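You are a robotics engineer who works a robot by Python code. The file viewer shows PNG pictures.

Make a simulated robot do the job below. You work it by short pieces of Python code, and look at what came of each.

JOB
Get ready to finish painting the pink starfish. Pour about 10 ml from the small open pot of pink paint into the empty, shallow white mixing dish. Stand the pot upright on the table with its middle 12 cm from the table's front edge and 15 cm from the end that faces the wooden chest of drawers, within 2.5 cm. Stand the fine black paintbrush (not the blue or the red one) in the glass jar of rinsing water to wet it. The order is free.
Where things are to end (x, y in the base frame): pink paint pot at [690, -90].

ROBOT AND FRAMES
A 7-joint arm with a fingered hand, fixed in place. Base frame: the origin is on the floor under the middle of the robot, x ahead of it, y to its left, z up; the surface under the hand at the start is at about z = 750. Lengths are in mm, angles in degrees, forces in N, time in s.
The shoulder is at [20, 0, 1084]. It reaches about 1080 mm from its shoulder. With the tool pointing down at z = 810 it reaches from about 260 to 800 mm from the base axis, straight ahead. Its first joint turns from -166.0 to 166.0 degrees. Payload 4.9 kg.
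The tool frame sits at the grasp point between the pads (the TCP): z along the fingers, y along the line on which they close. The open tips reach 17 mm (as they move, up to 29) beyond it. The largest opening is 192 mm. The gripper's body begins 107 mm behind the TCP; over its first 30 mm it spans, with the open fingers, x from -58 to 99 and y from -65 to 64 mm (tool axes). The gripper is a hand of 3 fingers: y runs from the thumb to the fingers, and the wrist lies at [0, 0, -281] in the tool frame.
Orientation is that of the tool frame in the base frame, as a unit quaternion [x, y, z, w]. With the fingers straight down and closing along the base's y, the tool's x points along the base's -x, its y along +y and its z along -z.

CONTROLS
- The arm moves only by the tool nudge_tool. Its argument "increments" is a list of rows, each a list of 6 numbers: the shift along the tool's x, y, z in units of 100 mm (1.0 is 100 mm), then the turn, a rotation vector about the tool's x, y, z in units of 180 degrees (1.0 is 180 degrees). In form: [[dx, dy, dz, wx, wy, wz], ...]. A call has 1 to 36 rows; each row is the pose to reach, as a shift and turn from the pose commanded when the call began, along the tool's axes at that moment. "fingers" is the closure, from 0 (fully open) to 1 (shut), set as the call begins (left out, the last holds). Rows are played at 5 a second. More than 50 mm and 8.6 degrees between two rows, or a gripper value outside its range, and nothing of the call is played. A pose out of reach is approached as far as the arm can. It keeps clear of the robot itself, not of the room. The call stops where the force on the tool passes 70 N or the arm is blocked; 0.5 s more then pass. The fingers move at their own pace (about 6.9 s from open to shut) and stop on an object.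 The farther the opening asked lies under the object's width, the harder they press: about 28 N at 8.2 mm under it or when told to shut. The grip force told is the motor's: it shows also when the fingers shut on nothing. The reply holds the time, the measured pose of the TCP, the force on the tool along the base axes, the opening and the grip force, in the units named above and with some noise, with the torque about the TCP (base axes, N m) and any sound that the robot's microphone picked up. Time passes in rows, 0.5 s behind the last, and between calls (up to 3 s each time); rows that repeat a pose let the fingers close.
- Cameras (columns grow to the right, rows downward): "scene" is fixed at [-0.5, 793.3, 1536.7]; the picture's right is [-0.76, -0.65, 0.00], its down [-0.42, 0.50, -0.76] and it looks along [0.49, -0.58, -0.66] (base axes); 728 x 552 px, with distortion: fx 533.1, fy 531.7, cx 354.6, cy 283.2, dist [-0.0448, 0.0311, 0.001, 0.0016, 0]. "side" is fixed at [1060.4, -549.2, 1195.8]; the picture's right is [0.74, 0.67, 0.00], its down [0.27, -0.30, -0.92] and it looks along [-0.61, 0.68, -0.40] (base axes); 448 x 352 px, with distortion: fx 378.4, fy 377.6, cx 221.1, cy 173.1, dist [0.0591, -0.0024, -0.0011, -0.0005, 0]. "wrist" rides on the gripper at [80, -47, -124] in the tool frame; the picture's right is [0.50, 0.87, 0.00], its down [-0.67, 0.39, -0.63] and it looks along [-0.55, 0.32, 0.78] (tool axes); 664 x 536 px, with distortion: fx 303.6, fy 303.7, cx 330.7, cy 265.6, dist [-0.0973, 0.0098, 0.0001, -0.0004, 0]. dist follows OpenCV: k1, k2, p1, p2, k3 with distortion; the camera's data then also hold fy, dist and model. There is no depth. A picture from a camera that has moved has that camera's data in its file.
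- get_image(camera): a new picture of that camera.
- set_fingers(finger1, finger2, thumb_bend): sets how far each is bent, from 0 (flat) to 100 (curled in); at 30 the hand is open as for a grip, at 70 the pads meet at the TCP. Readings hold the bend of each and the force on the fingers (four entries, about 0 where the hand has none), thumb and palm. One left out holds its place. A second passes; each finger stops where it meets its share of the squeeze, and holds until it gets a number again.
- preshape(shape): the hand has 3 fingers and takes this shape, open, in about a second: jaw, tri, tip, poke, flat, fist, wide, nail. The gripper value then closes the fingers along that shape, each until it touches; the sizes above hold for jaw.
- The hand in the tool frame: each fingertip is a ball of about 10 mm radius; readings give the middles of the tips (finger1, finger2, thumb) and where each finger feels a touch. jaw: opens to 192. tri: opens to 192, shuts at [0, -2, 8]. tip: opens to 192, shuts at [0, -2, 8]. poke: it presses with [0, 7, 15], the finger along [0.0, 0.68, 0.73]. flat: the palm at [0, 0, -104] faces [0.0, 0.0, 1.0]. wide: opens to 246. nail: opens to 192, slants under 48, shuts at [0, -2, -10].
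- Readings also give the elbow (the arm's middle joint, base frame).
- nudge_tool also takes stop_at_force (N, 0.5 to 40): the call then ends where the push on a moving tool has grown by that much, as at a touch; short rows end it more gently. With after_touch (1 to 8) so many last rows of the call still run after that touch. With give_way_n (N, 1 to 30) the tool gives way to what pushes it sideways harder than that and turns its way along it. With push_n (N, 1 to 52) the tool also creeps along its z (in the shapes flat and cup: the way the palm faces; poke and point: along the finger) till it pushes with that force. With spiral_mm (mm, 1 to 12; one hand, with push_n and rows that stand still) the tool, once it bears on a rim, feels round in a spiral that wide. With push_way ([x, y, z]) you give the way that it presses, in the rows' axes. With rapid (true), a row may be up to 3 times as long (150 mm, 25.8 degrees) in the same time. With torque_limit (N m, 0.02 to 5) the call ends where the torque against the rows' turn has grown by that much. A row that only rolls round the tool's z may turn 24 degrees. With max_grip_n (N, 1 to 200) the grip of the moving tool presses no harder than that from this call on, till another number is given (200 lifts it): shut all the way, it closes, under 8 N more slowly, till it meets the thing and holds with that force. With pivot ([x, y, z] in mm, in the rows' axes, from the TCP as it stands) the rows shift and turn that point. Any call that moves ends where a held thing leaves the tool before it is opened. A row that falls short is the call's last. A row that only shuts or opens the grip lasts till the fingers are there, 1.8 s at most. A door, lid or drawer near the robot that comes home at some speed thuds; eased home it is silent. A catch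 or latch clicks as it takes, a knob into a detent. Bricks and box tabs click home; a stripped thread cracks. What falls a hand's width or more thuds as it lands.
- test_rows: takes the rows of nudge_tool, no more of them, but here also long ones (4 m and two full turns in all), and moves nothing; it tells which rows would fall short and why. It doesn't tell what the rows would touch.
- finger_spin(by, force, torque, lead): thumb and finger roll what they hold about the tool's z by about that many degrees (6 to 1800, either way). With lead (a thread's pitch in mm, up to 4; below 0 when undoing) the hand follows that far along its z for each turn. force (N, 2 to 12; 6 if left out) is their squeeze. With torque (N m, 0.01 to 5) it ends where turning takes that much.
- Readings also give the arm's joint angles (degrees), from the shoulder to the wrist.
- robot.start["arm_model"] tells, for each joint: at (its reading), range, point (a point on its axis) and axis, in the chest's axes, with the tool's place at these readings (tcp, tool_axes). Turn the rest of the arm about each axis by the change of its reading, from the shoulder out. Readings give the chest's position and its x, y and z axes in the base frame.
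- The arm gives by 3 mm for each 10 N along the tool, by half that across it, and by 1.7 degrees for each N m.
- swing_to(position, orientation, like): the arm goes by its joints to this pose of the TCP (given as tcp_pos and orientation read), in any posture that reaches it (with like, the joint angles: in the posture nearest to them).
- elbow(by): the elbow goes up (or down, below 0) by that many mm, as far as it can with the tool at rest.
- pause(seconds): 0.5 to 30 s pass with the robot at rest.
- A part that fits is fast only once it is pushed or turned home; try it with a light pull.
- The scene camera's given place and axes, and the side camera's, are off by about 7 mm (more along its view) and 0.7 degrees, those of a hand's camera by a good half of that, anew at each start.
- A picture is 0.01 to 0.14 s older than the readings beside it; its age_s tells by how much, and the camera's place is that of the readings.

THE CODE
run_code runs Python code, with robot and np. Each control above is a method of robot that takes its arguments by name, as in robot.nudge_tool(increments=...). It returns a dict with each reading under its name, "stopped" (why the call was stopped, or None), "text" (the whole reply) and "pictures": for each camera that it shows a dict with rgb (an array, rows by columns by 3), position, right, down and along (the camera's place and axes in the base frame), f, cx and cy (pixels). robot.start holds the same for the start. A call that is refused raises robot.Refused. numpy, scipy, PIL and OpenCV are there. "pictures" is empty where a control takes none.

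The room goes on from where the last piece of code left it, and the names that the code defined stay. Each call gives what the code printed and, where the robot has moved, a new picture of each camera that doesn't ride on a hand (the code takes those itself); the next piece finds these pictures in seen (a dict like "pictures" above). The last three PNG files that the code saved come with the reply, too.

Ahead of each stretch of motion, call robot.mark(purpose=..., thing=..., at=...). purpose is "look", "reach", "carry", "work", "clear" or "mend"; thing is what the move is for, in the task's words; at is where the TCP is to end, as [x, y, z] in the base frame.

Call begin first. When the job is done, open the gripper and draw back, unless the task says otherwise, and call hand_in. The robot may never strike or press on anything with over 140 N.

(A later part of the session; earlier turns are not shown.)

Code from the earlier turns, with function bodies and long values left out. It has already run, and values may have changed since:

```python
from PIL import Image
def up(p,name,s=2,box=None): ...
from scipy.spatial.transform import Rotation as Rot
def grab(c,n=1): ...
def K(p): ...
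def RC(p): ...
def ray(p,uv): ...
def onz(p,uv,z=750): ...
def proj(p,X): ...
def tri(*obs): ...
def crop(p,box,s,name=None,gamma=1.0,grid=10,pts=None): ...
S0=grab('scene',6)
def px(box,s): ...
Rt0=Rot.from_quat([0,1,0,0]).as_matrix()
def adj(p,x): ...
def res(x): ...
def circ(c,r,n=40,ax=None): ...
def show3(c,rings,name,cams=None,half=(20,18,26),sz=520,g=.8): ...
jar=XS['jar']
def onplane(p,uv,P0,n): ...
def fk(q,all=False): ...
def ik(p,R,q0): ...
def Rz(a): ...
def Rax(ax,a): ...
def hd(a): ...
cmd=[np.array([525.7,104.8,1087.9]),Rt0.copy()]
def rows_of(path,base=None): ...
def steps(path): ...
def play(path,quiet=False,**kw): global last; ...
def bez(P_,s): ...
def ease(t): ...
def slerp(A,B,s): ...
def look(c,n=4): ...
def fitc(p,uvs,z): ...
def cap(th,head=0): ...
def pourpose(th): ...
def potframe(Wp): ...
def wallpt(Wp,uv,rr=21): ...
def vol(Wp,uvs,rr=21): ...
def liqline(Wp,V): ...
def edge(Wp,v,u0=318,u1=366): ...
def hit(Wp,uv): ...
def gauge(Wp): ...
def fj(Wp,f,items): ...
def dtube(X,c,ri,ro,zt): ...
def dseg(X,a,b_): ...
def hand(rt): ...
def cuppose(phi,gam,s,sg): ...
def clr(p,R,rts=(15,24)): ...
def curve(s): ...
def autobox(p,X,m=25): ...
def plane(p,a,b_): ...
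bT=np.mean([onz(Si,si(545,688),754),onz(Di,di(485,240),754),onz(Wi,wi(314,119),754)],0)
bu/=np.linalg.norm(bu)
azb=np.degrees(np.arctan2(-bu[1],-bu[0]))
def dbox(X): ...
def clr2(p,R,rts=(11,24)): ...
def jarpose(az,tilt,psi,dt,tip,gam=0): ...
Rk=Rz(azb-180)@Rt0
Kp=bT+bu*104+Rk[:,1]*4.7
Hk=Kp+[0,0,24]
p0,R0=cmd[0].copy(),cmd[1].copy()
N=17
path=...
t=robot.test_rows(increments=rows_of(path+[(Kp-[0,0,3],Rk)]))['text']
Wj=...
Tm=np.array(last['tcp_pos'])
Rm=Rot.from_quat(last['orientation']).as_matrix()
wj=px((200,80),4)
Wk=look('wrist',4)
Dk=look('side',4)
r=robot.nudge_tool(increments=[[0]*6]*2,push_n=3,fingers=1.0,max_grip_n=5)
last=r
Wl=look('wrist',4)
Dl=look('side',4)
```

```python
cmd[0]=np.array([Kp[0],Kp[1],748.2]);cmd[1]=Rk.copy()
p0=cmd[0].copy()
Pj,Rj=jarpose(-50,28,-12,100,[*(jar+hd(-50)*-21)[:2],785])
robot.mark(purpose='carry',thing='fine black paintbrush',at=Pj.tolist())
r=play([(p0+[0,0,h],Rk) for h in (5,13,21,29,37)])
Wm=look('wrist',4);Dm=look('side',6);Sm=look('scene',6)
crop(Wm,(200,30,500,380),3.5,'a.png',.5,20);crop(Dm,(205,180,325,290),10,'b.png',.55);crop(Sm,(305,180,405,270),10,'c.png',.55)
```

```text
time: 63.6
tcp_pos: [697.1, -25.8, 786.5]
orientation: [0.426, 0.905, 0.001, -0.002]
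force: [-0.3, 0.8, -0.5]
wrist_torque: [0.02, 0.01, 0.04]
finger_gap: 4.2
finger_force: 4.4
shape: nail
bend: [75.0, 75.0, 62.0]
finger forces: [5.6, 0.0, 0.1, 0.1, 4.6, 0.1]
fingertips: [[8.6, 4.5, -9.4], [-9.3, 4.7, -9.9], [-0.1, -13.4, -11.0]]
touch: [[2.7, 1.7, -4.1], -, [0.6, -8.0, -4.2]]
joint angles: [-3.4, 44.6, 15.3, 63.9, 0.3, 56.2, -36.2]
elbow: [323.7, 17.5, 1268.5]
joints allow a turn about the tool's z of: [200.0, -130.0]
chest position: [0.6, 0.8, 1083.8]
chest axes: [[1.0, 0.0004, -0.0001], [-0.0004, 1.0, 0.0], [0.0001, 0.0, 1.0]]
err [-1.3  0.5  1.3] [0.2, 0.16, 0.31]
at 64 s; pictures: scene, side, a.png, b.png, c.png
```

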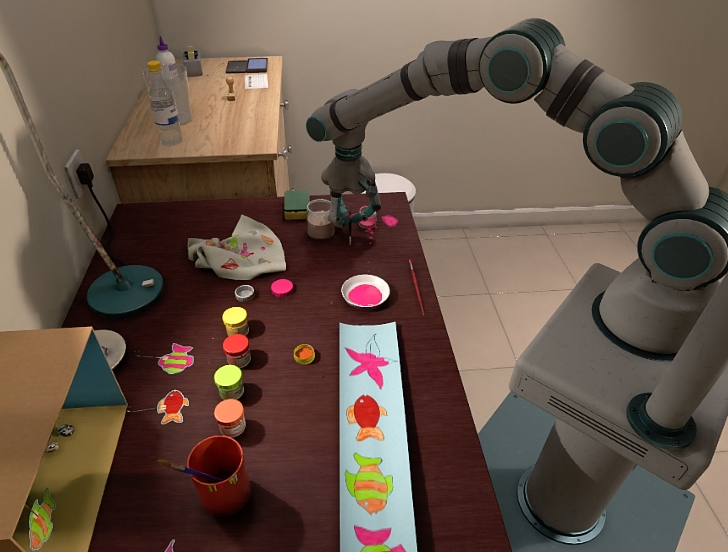

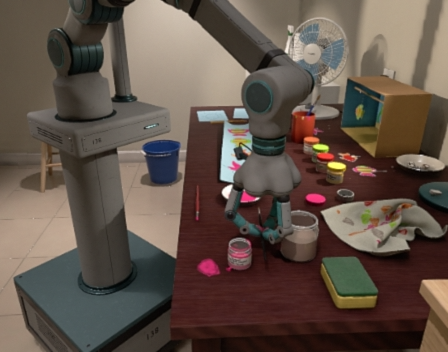

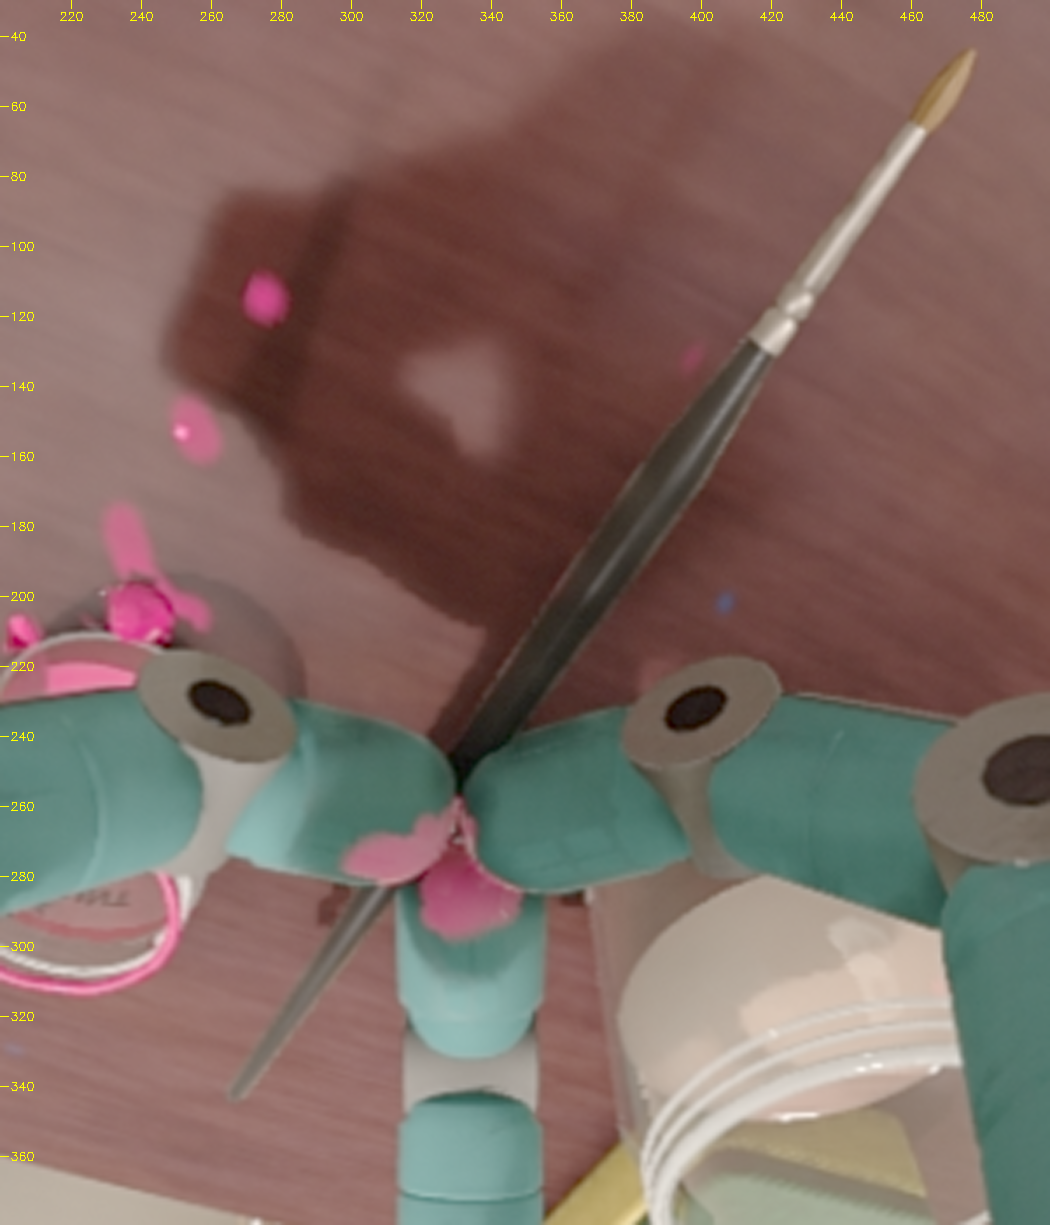

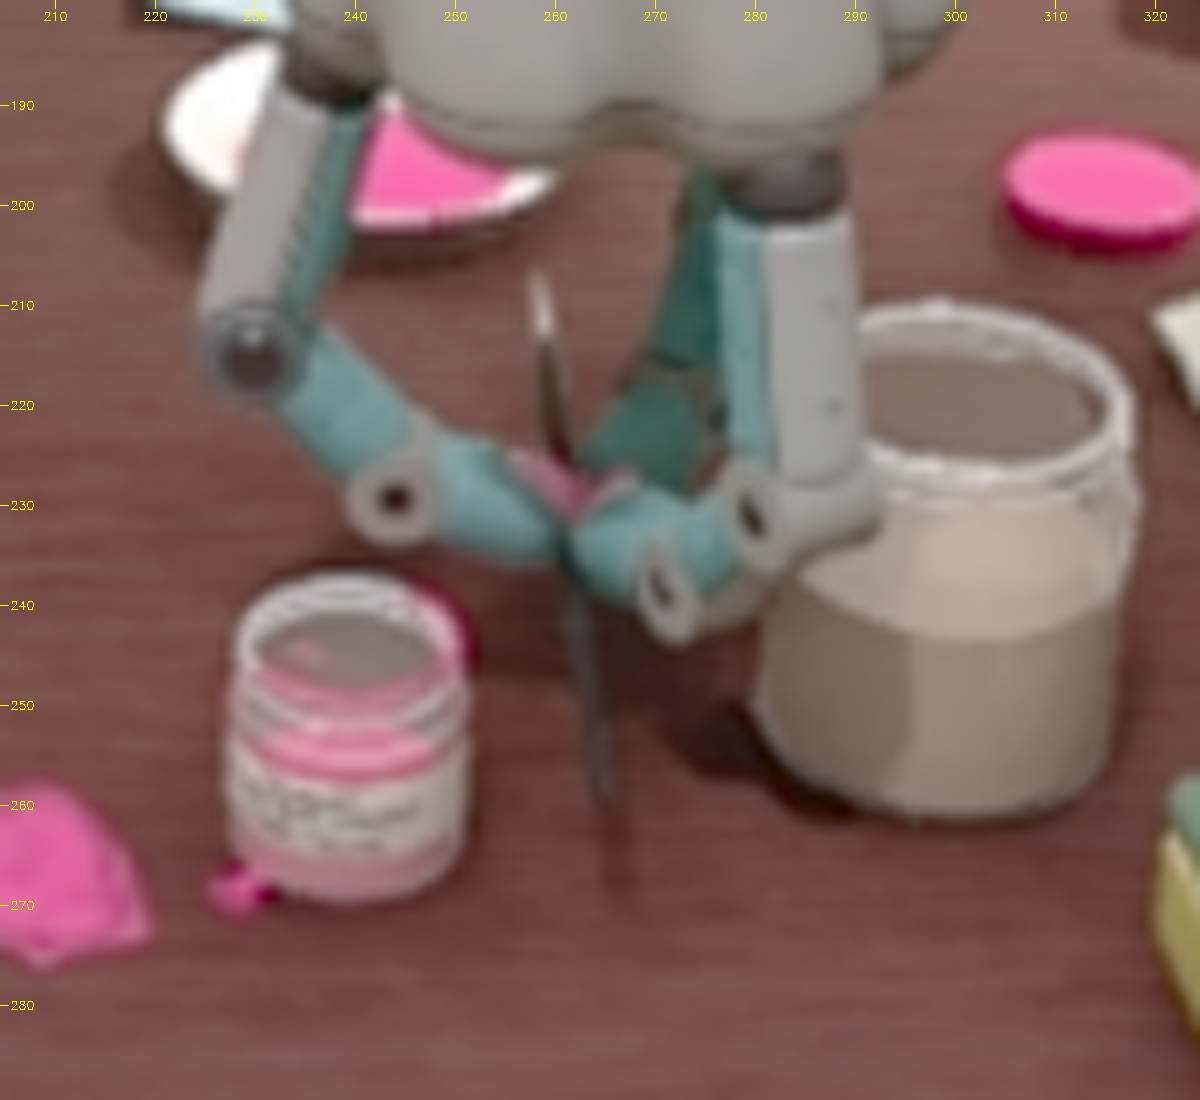

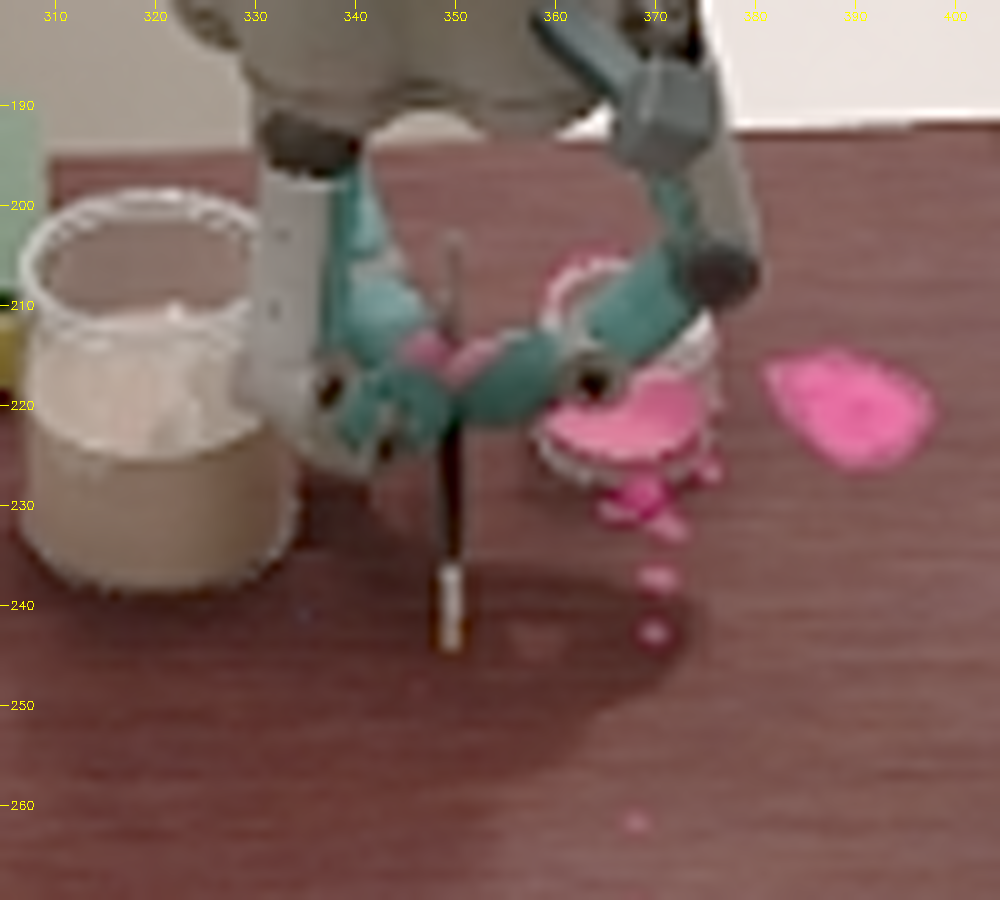

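```python
Tm=np.array(last['tcp_pos']);Rm=Rot.from_quat(last['orientation']).as_matrix()
wm=px((200,30),3.5);dm=px((205,180),10);sm=px((305,180),10)
Xt,e=tri((Wm,wm(974,50)),(Dm,dm(537,266)),(Sm,sm(451,672)));tipT=Rm.T@(Xt-Tm);print(tipT,e)
Xe,e=tri((Wm,wm(232,1099)),(Dm,dm(604,803)),(Sm,sm(453,232)));footT=Rm.T@(Xe-Tm);print(footT,e)
tipEnd=np.array([*(jar+hd(-50)*-20)[:2],785]);Pj=tipEnd-Rj@tipT
tipPre=np.array([*(jar+hd(-50)*-4)[:2],842]);Pq=tipPre-Rj@tipT
p0,R0=cmd[0].copy(),cmd[1].copy();N=15
path=[(bez([p0,p0+[0,0,110],Pq+[-25,-15,45],Pq],ease(i/N)),slerp(R0,Rj,ease((i-1.5)/(N-1.5)))) for i in range(1,N+1)]
cl=[]
for p,R in path+[(Pq+(Pj-Pq)*s,Rj) for s in (.3,.6,1)]:
    Xb=p+np.linspace(tipT,footT,40)@R.T;c_=clr2(p,R,(12,));cl.append(min(c_.min(),dtube(Xb,jar,27.5,34,828).min()-3));print(Xb[0],round(dtube(Xb,jar,27.5,34,828).min(),1),c_)
t=robot.test_rows(increments=rows_of(path+[(Pj,Rj)]))['text'];print(t,steps(path))
if 'every row is in reach' in t and min(cl[:N])>8 and steps(path)[1]<8.6:
    robot.mark(purpose='carry',thing='fine black paintbrush',at=Pj.tolist())
    r=play(path)
    Wn=look('wrist',4);Dn=look('side',6);Sn=look('scene',6)
    crop(Wn,(200,0,664,380),3,'a.png',.7,20);crop(Dn,(240,110,370,280),7,'b.png',.6);crop(Sn,(270,120,380,260),8,'c.png',.6)
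```

```text
[104.3  -4.9  -4.6] [array([ 0.6, -8.6]), array([0.4, 0.7]), array([-0.3, -0.9])]
[-82.2  -2.5  -2.3] [array([-1.4, -0.9]), array([ 0.1, -0.1]), array([-0.3, -0.1])]
[628.7  51.4 794. ] 36.6 [ 15.1  11.1 138.9  71.7]
[629.   51.3 805.2] 36.3 [ 22.6  11.  144.8  78. ]
[630.2  50.9 819.3] 35.2 [ 36.4  12.1 153.3  88. ]
[633.1  50.  834.4] 36.3 [ 55.1  21.9 164.8 100.8]
[638.8  48.3 849.2] 47.0 [ 76.5  38.2 179.  117.7]
[647.6  45.6 862.1] 59.9 [ 98.4  57.1 194.2 135.8]
[659.5  42.1 871.9] 67.8 [118.5  73.8 208.1 148.5]
[673.8  37.9 877.7] 67.8 [134.7  86.9 217.2 155.9]
[689.5  33.3 878.8] 59.9 [146.   95.5 212.1 158.3]
[705.2  28.8 875.6] 50.0 [152.3  99.7 202.1 156.1]
[719.8  24.7 868.9] 40.9 [153.8  95.7 188.9 150.7]
[732.2  21.4 860.1] 32.7 [152.   86.8 174.6 143.2]
[741.6  19.  851.3] 28.1 [148.4  77.2 161.8 135.5]
[747.5  17.5 844.6] 27.3 [144.6  69.8 152.7 129.5]
[749.6  17.  842. ] 27.4 [142.9  66.9 149.4 127.2]
[746.5  20.6 824.9] 18.7 [126.9  50.2 132.4 112.9]
[743.4  24.3 807.8] 13.9 [111.2  34.2 115.5  99.6]
[739.3  29.2 785. ] 7.5 [91.1 13.  93.4 84.2]
every row is in reach
fingertips at the last pose, as now bent (base frame): [[770.0, 5.0, 873.0], [776.0, -2.0, 889.0], [760.0, -13.0, 880.0]] (np.float64(24.682694265562947), np.float64(6.990366917738259))
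time: 67.2
tcp_pos: [787.6, -19.3, 931.1]
orientation: [0.312, 0.794, -0.134, 0.504]
force: [1.5, -0.5, 0.6]
wrist_torque: [0.02, -0.01, -0.01]
finger_gap: 4.1
finger_force: 4.8
shape: nail
bend: [75.0, 75.0, 62.0]
finger forces: [6.4, 5.7, 0.0, 0.0, 4.8, 0.0]
fingertips: [[8.6, 4.5, -9.4], [-9.3, 4.7, -9.9], [-0.1, -13.4, -11.0]]
touch: [[4.1, 1.0, -4.3], [-2.9, 2.2, -3.6], [1.4, -8.2, -4.1]]
joint angles: [-11.2, 15.4, 45.7, 78.2, -103.6, 42.4, 51.2]
elbow: [240.1, 44.0, 1312.0]
joints allow a turn about the tool's z of: [140.0, -230.0]
chest position: [0.6, 0.8, 1083.8]
chest axes: [[1.0, 0.0004, -0.0001], [-0.0004, 1.0, 0.0], [0.0001, 0.0, 1.0]]
err [ 0.1 -0.  -1.3] [0.06, -0.31, 0.01]
at 67 s; pictures: scene, side, a.png, b.png, c.png
```

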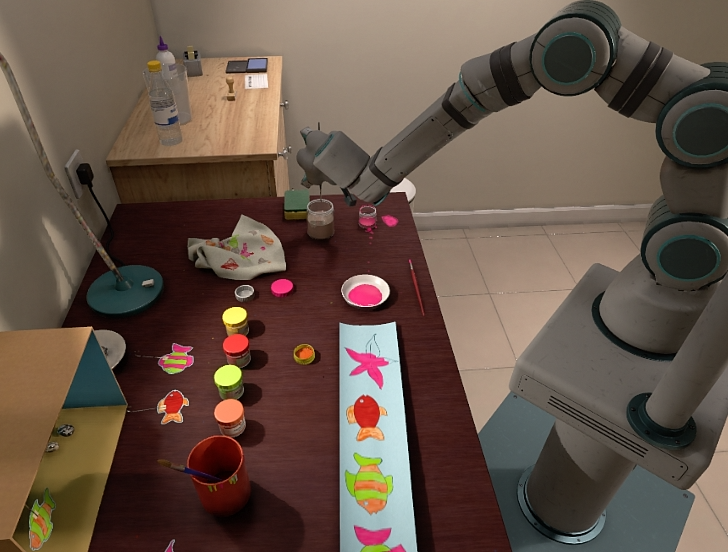

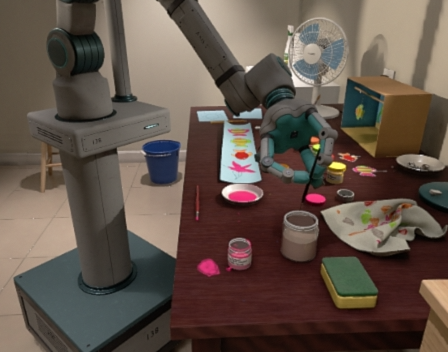

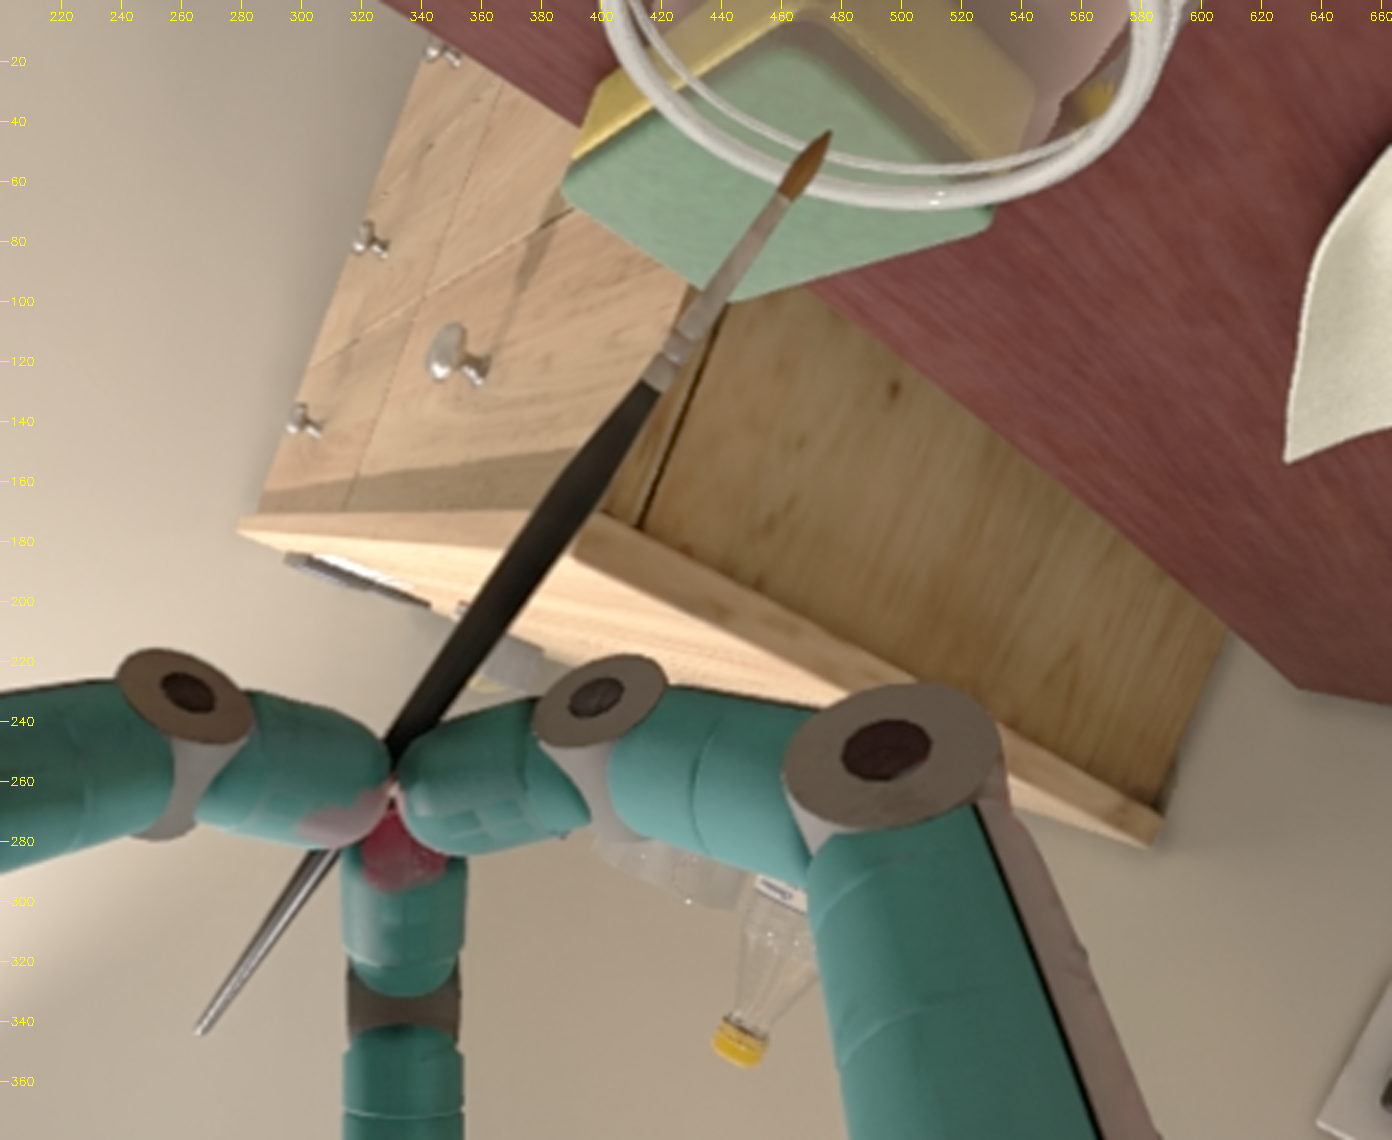

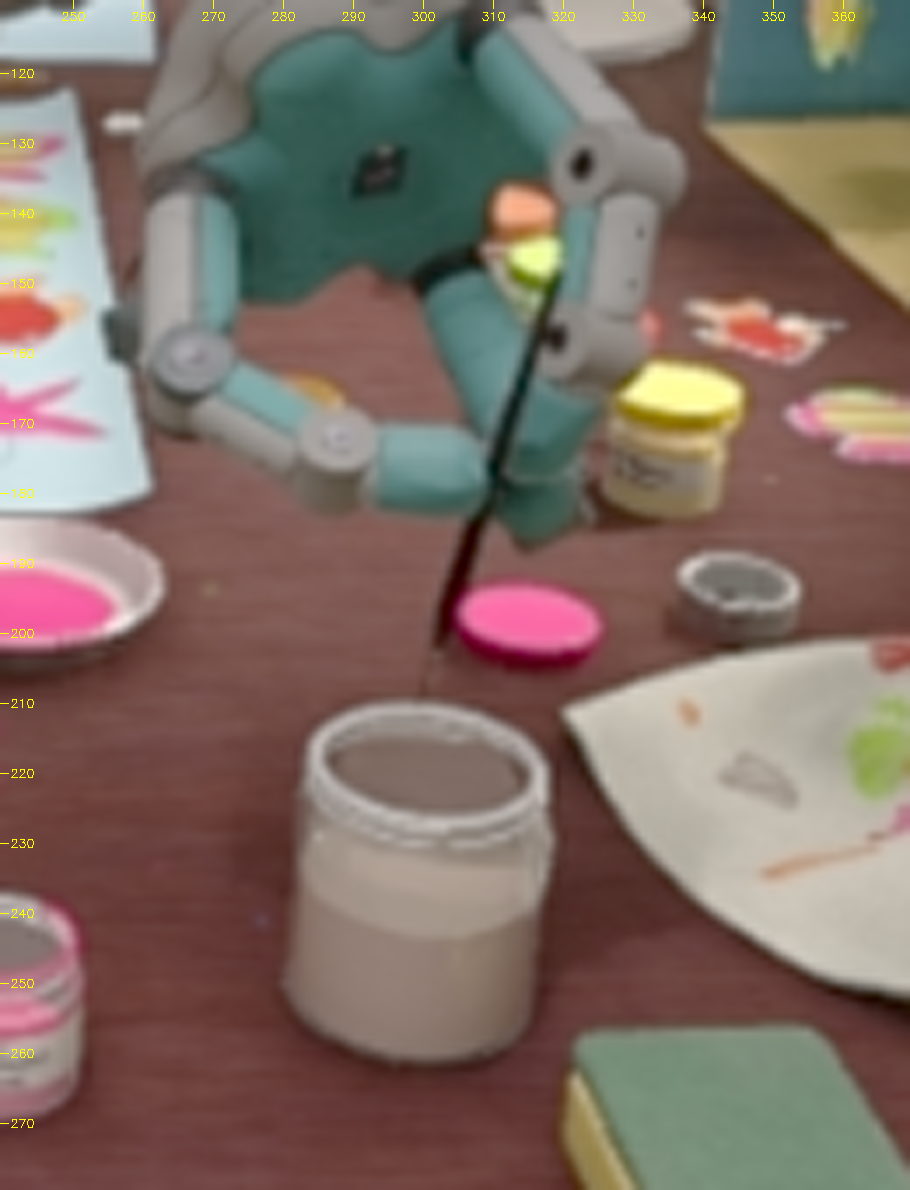

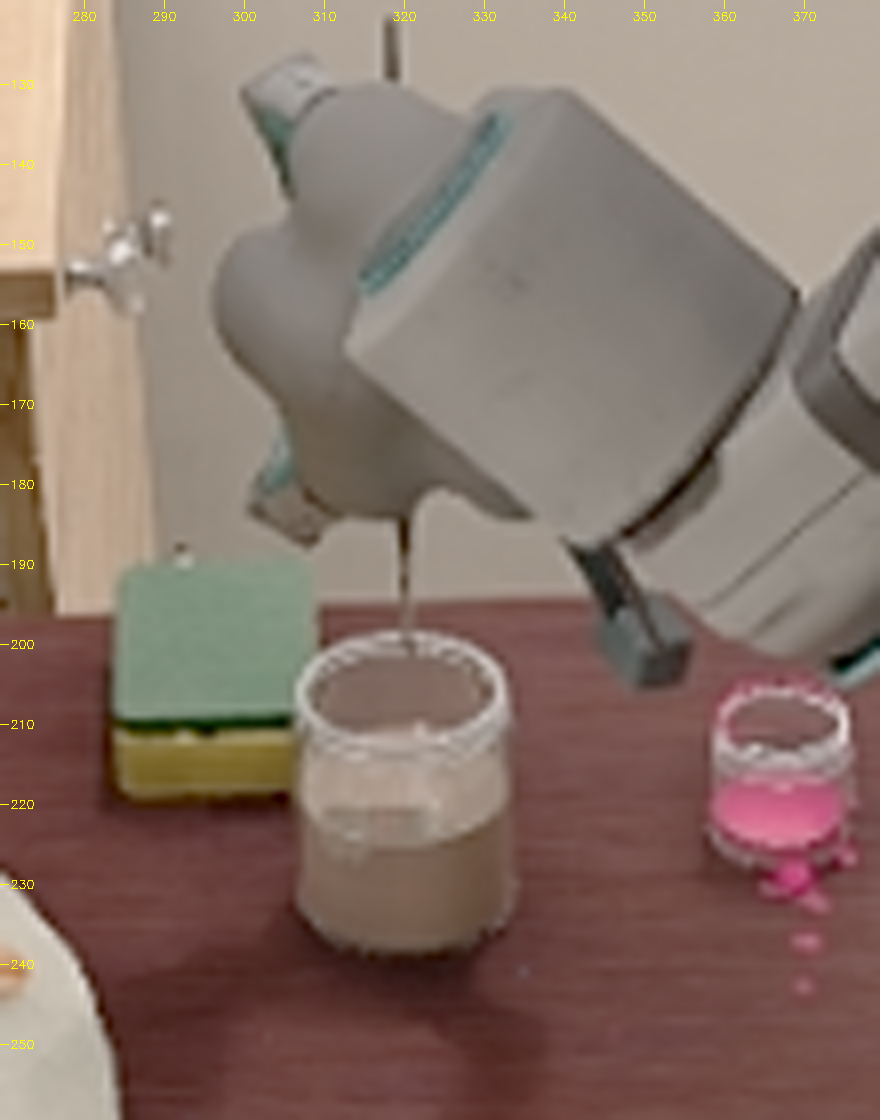

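```python
tipEnd=np.array([*(jar+hd(-50)*-21)[:2],780.5]);Pj=tipEnd-Rj@tipT
print(clr2(Pj,Rj,(11,)),clr2(Pj,Rj,(17,)))
path=[(Pq+(Pj-Pq)*s,Rj) for s in (.12,.36,.62,.83,.95,1)]
robot.mark(purpose='carry',thing='fine black paintbrush',at=Pj.tolist())
r=play(path)
Do=look('side',4);crop(Do,(240,140,370,280),7,'a.png',.6)
if not r['stopped']:
    robot.mark(purpose='clear',thing='fine black paintbrush',at=Pj.tolist())
    r=play([(Pj,Rj)],fingers=0.91)
Wp=look('wrist',4);Dp=look('side',6)
crop(Dp,(240,140,370,280),7,'b.png',.6);crop(Wp,(200,0,664,380),3,'c.png',.7,20)
```

```text
[87.6  9.  89.3 81.7] [85.7  6.9 89.3 80.4]
time: 68.9
tcp_pos: [775.1, -6.3, 870.8]
orientation: [0.312, 0.794, -0.134, 0.504]
force: [-0.5, -0.1, 0.1]
wrist_torque: [0.0, 0.03, -0.03]
finger_gap: 4.1
finger_force: 5.6
shape: nail
bend: [75.0, 75.0, 62.0]
finger forces: [6.5, 5.9, 0.0, 0.0, 4.8, 0.1]
fingertips: [[8.6, 4.5, -9.4], [-9.3, 4.7, -9.9], [-0.1, -13.4, -11.0]]
touch: [[4.0, 1.9, -4.5], [-2.9, 1.8, -3.4], [1.1, -8.4, -3.7]]
joint angles: [-12.2, 19.4, 49.4, 75.8, -108.1, 44.5, 58.4]
elbow: [257.9, 51.8, 1280.3]
joints allow a turn about the tool's z of: [130.0, -230.0]
chest position: [0.6, 0.9, 1083.8]
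chest axes: [[1.0, 0.0004, -0.0001], [-0.0004, 1.0, 0.0], [0.0001, 0.0, 1.0]]
err [-1.4 -0.1 -0.1] [0.06, -0.31, 0.01]
time: 69.7
tcp_pos: [775.2, -6.3, 870.4]
orientation: [0.311, 0.794, -0.134, 0.504]
force: [-0.7, -0.4, 1.5]
mean force: [-0.2, 0.0, -0.02]
wrist_torque: [0.01, 0.02, 0.04]
finger_gap: 16.8
finger_force: 0.0
shape: nail
bend: [72.0, 72.0, 60.0]
finger forces: [0.1, 0.0, 0.0, 0.1, 0.0, 0.0]
fingertips: [[16.0, 9.2, -9.8], [-16.0, 9.1, -9.9], [0.4, -18.7, -9.9]]
joint angles: [-12.2, 19.5, 49.4, 75.8, -108.1, 44.5, 58.4]
elbow: [257.9, 51.8, 1280.3]
joints allow a turn about the tool's z of: [130.0, -230.0]
chest position: [0.6, 0.9, 1083.8]
chest axes: [[1.0, 0.0004, -0.0001], [-0.0004, 1.0, 0.0], [0.0001, 0.0, 1.0]]
err [-1.3 -0.1 -0.5] [-0.0, -0.29, 0.1]
at 70 s; pictures: scene, side, a.png, b.png, c.png
```

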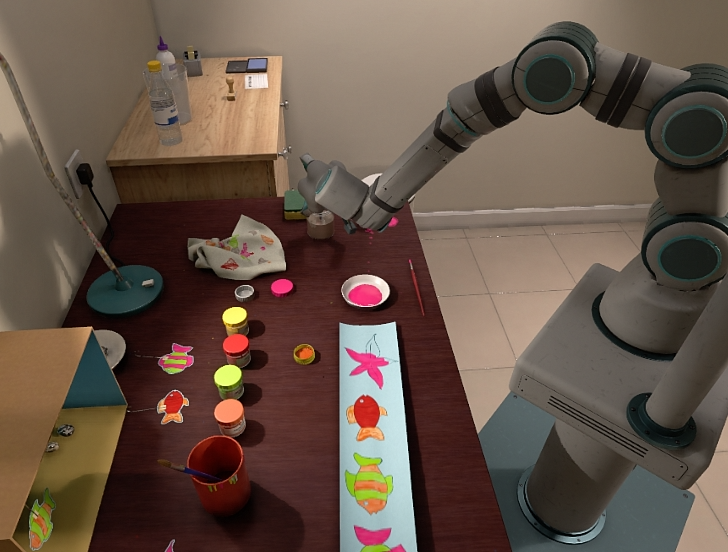

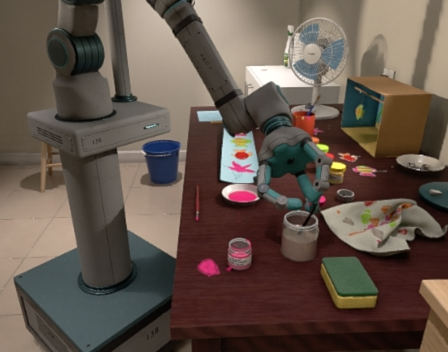

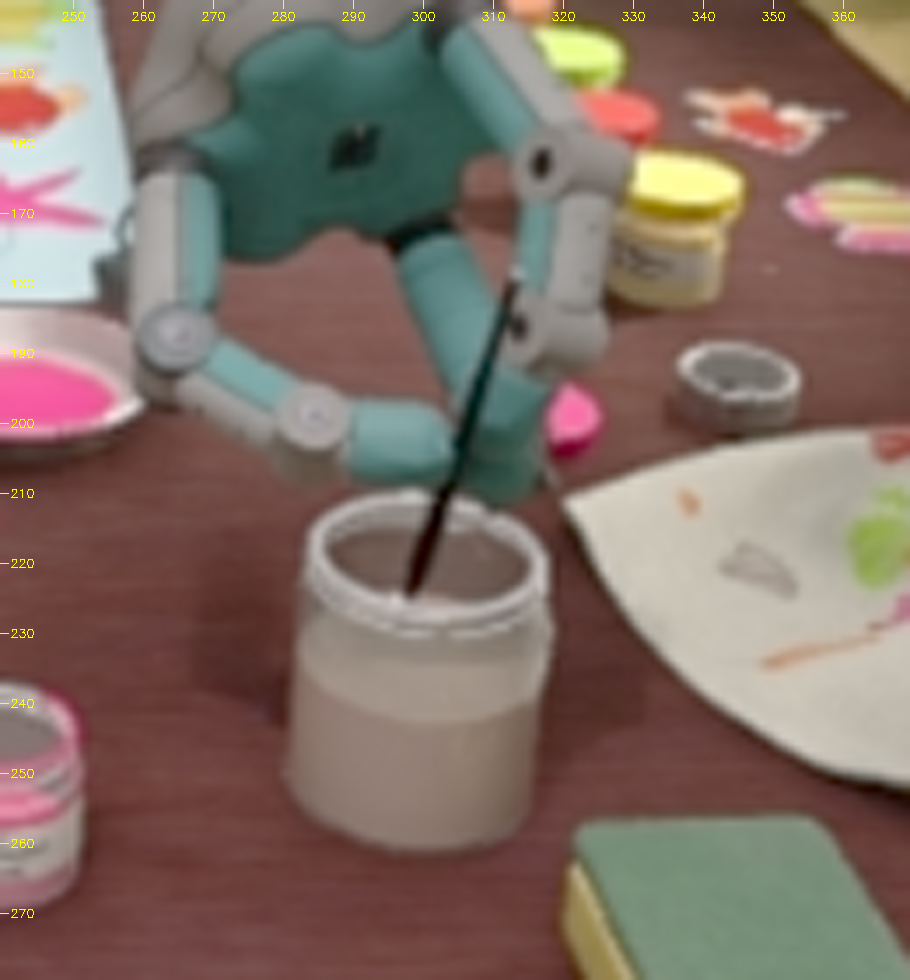

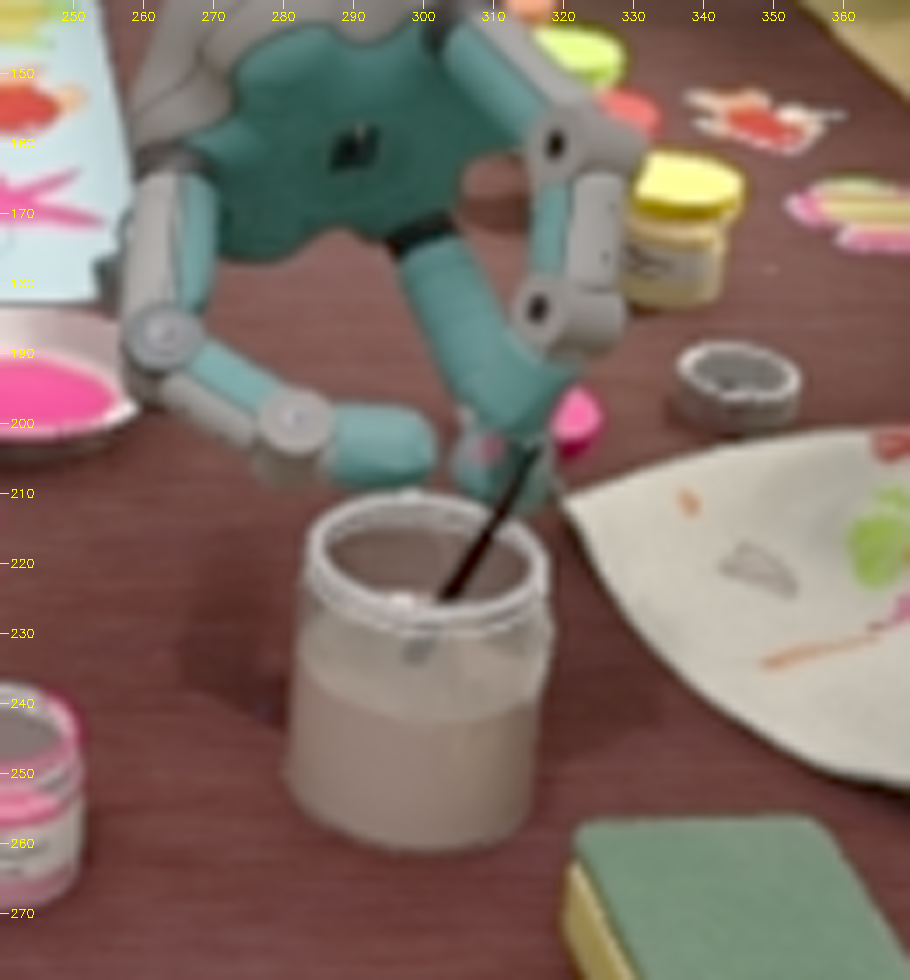

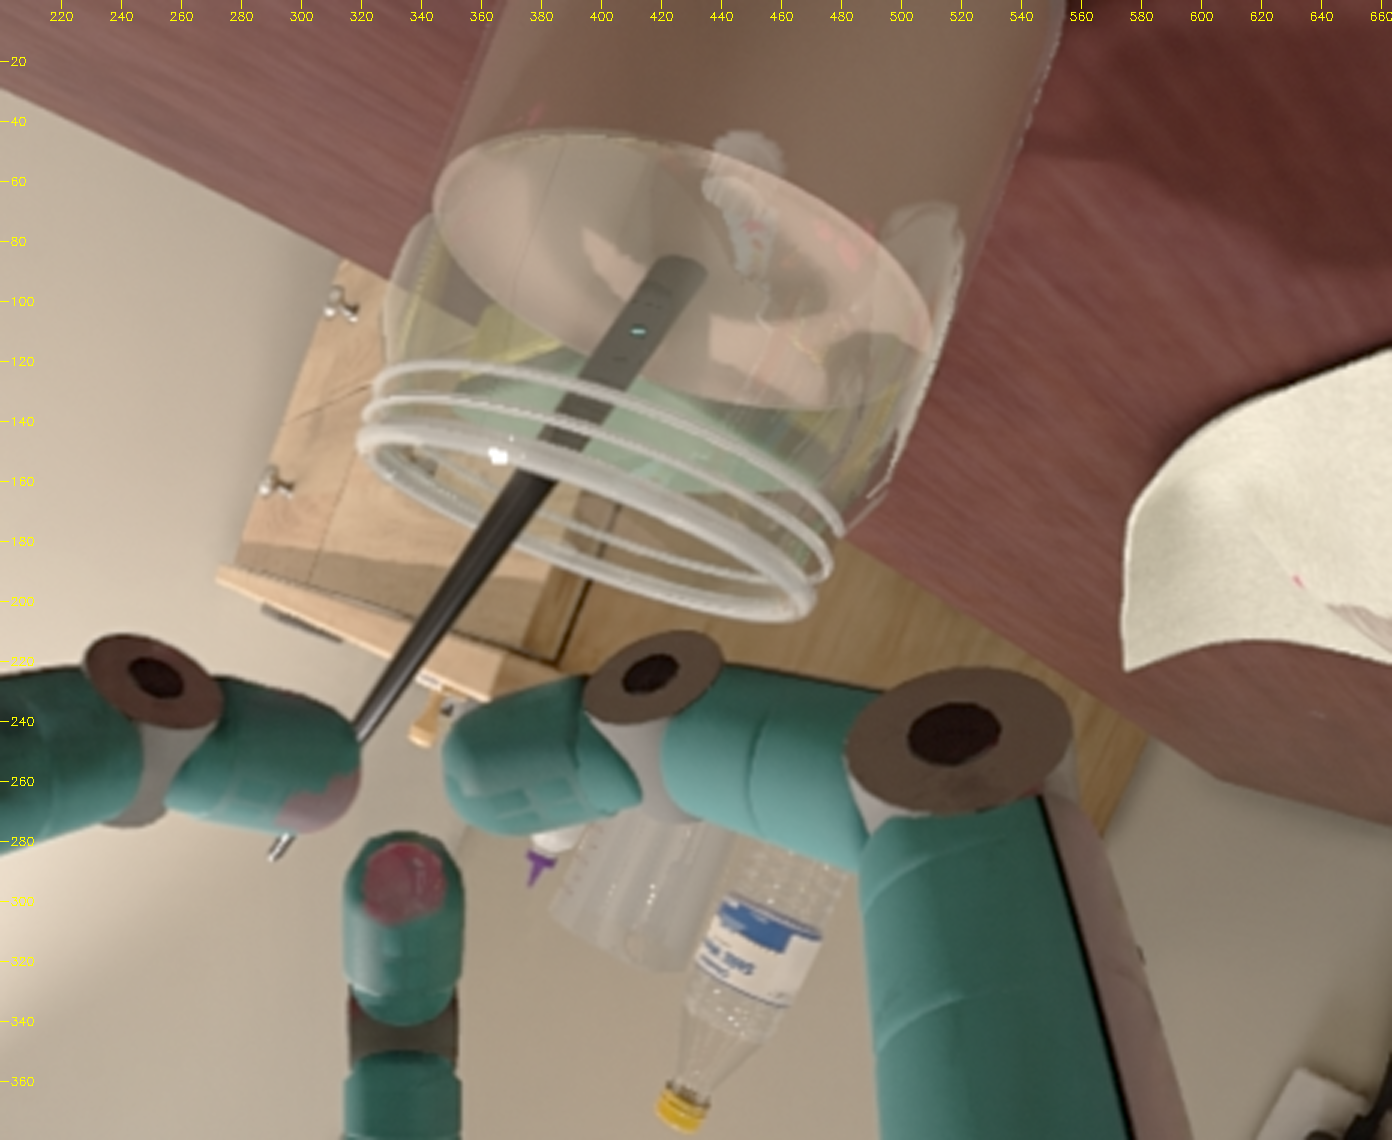

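```python
Pe=Pj-Rj[:,2]*100+[0,0,85];N=10
path=[(Pj+(Pe-Pj)*ease(i/N),slerp(Rj,Rk,.25*ease(i/N))) for i in range(1,N+1)]
print([clr2(p,R,(18.5+2.8*(i+2),)).min().round() for i,(p,R) in enumerate(path)])
path=[(Pj+(Pe-Pj)*s,slerp(Rj,Rk,.25*s)) for s in (.06,.17,.32,.48,.63,.76,.87,.95,1)]
cl=[clr2(p,R,(18.5+2.8*(i+2),)).min().round() for i,(p,R) in enumerate(path)];print(cl)
t=robot.test_rows(increments=rows_of(path))['text'];print(t)
robot.mark(purpose='clear',thing='fine black paintbrush',at=Pe.tolist())
r=play(path,fingers=0.62)
Sz=look('scene',6);Dz=look('side',6);Wz=look('wrist',4)
crop(Dz,(180,90,400,320),5,'a.png',.7,20)
df_=np.abs(Sz['rgb']-S0['rgb']).max(2);Image.fromarray(np.clip(df_*3,0,255).astype(np.uint8)).resize((1092,828)).save('b.png')
crop(Wz,(0,0,664,536),2,'c.png',.8,50)
```

```text
[np.float64(8.0), np.float64(18.0), np.float64(32.0), np.float64(52.0), np.float64(74.0), np.float64(98.0), np.float64(118.0), np.float64(133.0), np.float64(142.0), np.float64(145.0)]
[np.float64(13.0), np.float64(27.0), np.float64(48.0), np.float64(72.0), np.float64(96.0), np.float64(116.0), np.float64(131.0), np.float64(141.0), np.float64(147.0)]
every row is in reach
fingertips at the last pose, as now bent (base frame): [[698.0, 65.0, 998.0], [712.0, 48.0, 1022.0], [686.0, 36.0, 1007.0]]
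time: 71.9
tcp_pos: [704.8, 45.0, 1002.3]
orientation: [0.352, 0.846, -0.101, 0.387]
force: [0.6, -0.8, -0.2]
wrist_torque: [0.0, -0.01, 0.0]
finger_gap: 72.0
finger_force: 0.2
shape: nail
bend: [55.0, 55.0, 54.0]
finger forces: [0.0, 0.0, 0.0, 0.0, 0.0, 0.0]
fingertips: [[40.1, 23.3, 8.1], [-40.1, 22.5, 7.7], [0.3, -46.6, 7.4]]
joint angles: [-21.0, 4.3, 33.9, 91.2, -65.8, 43.1, 24.0]
elbow: [164.9, 55.6, 1385.1]
joints allow a turn about the tool's z of: [160.0, -200.0]
chest position: [0.6, 0.9, 1083.8]
chest axes: [[1.0, 0.0004, -0.0001], [-0.0004, 1.0, -0.0001], [0.0001, 0.0001, 1.0]]
err [-0.3 -1.5  0.5] [0.21, -0.35, 0.03]
at 72 s; pictures: scene, side, a.png, b.png, c.png
```

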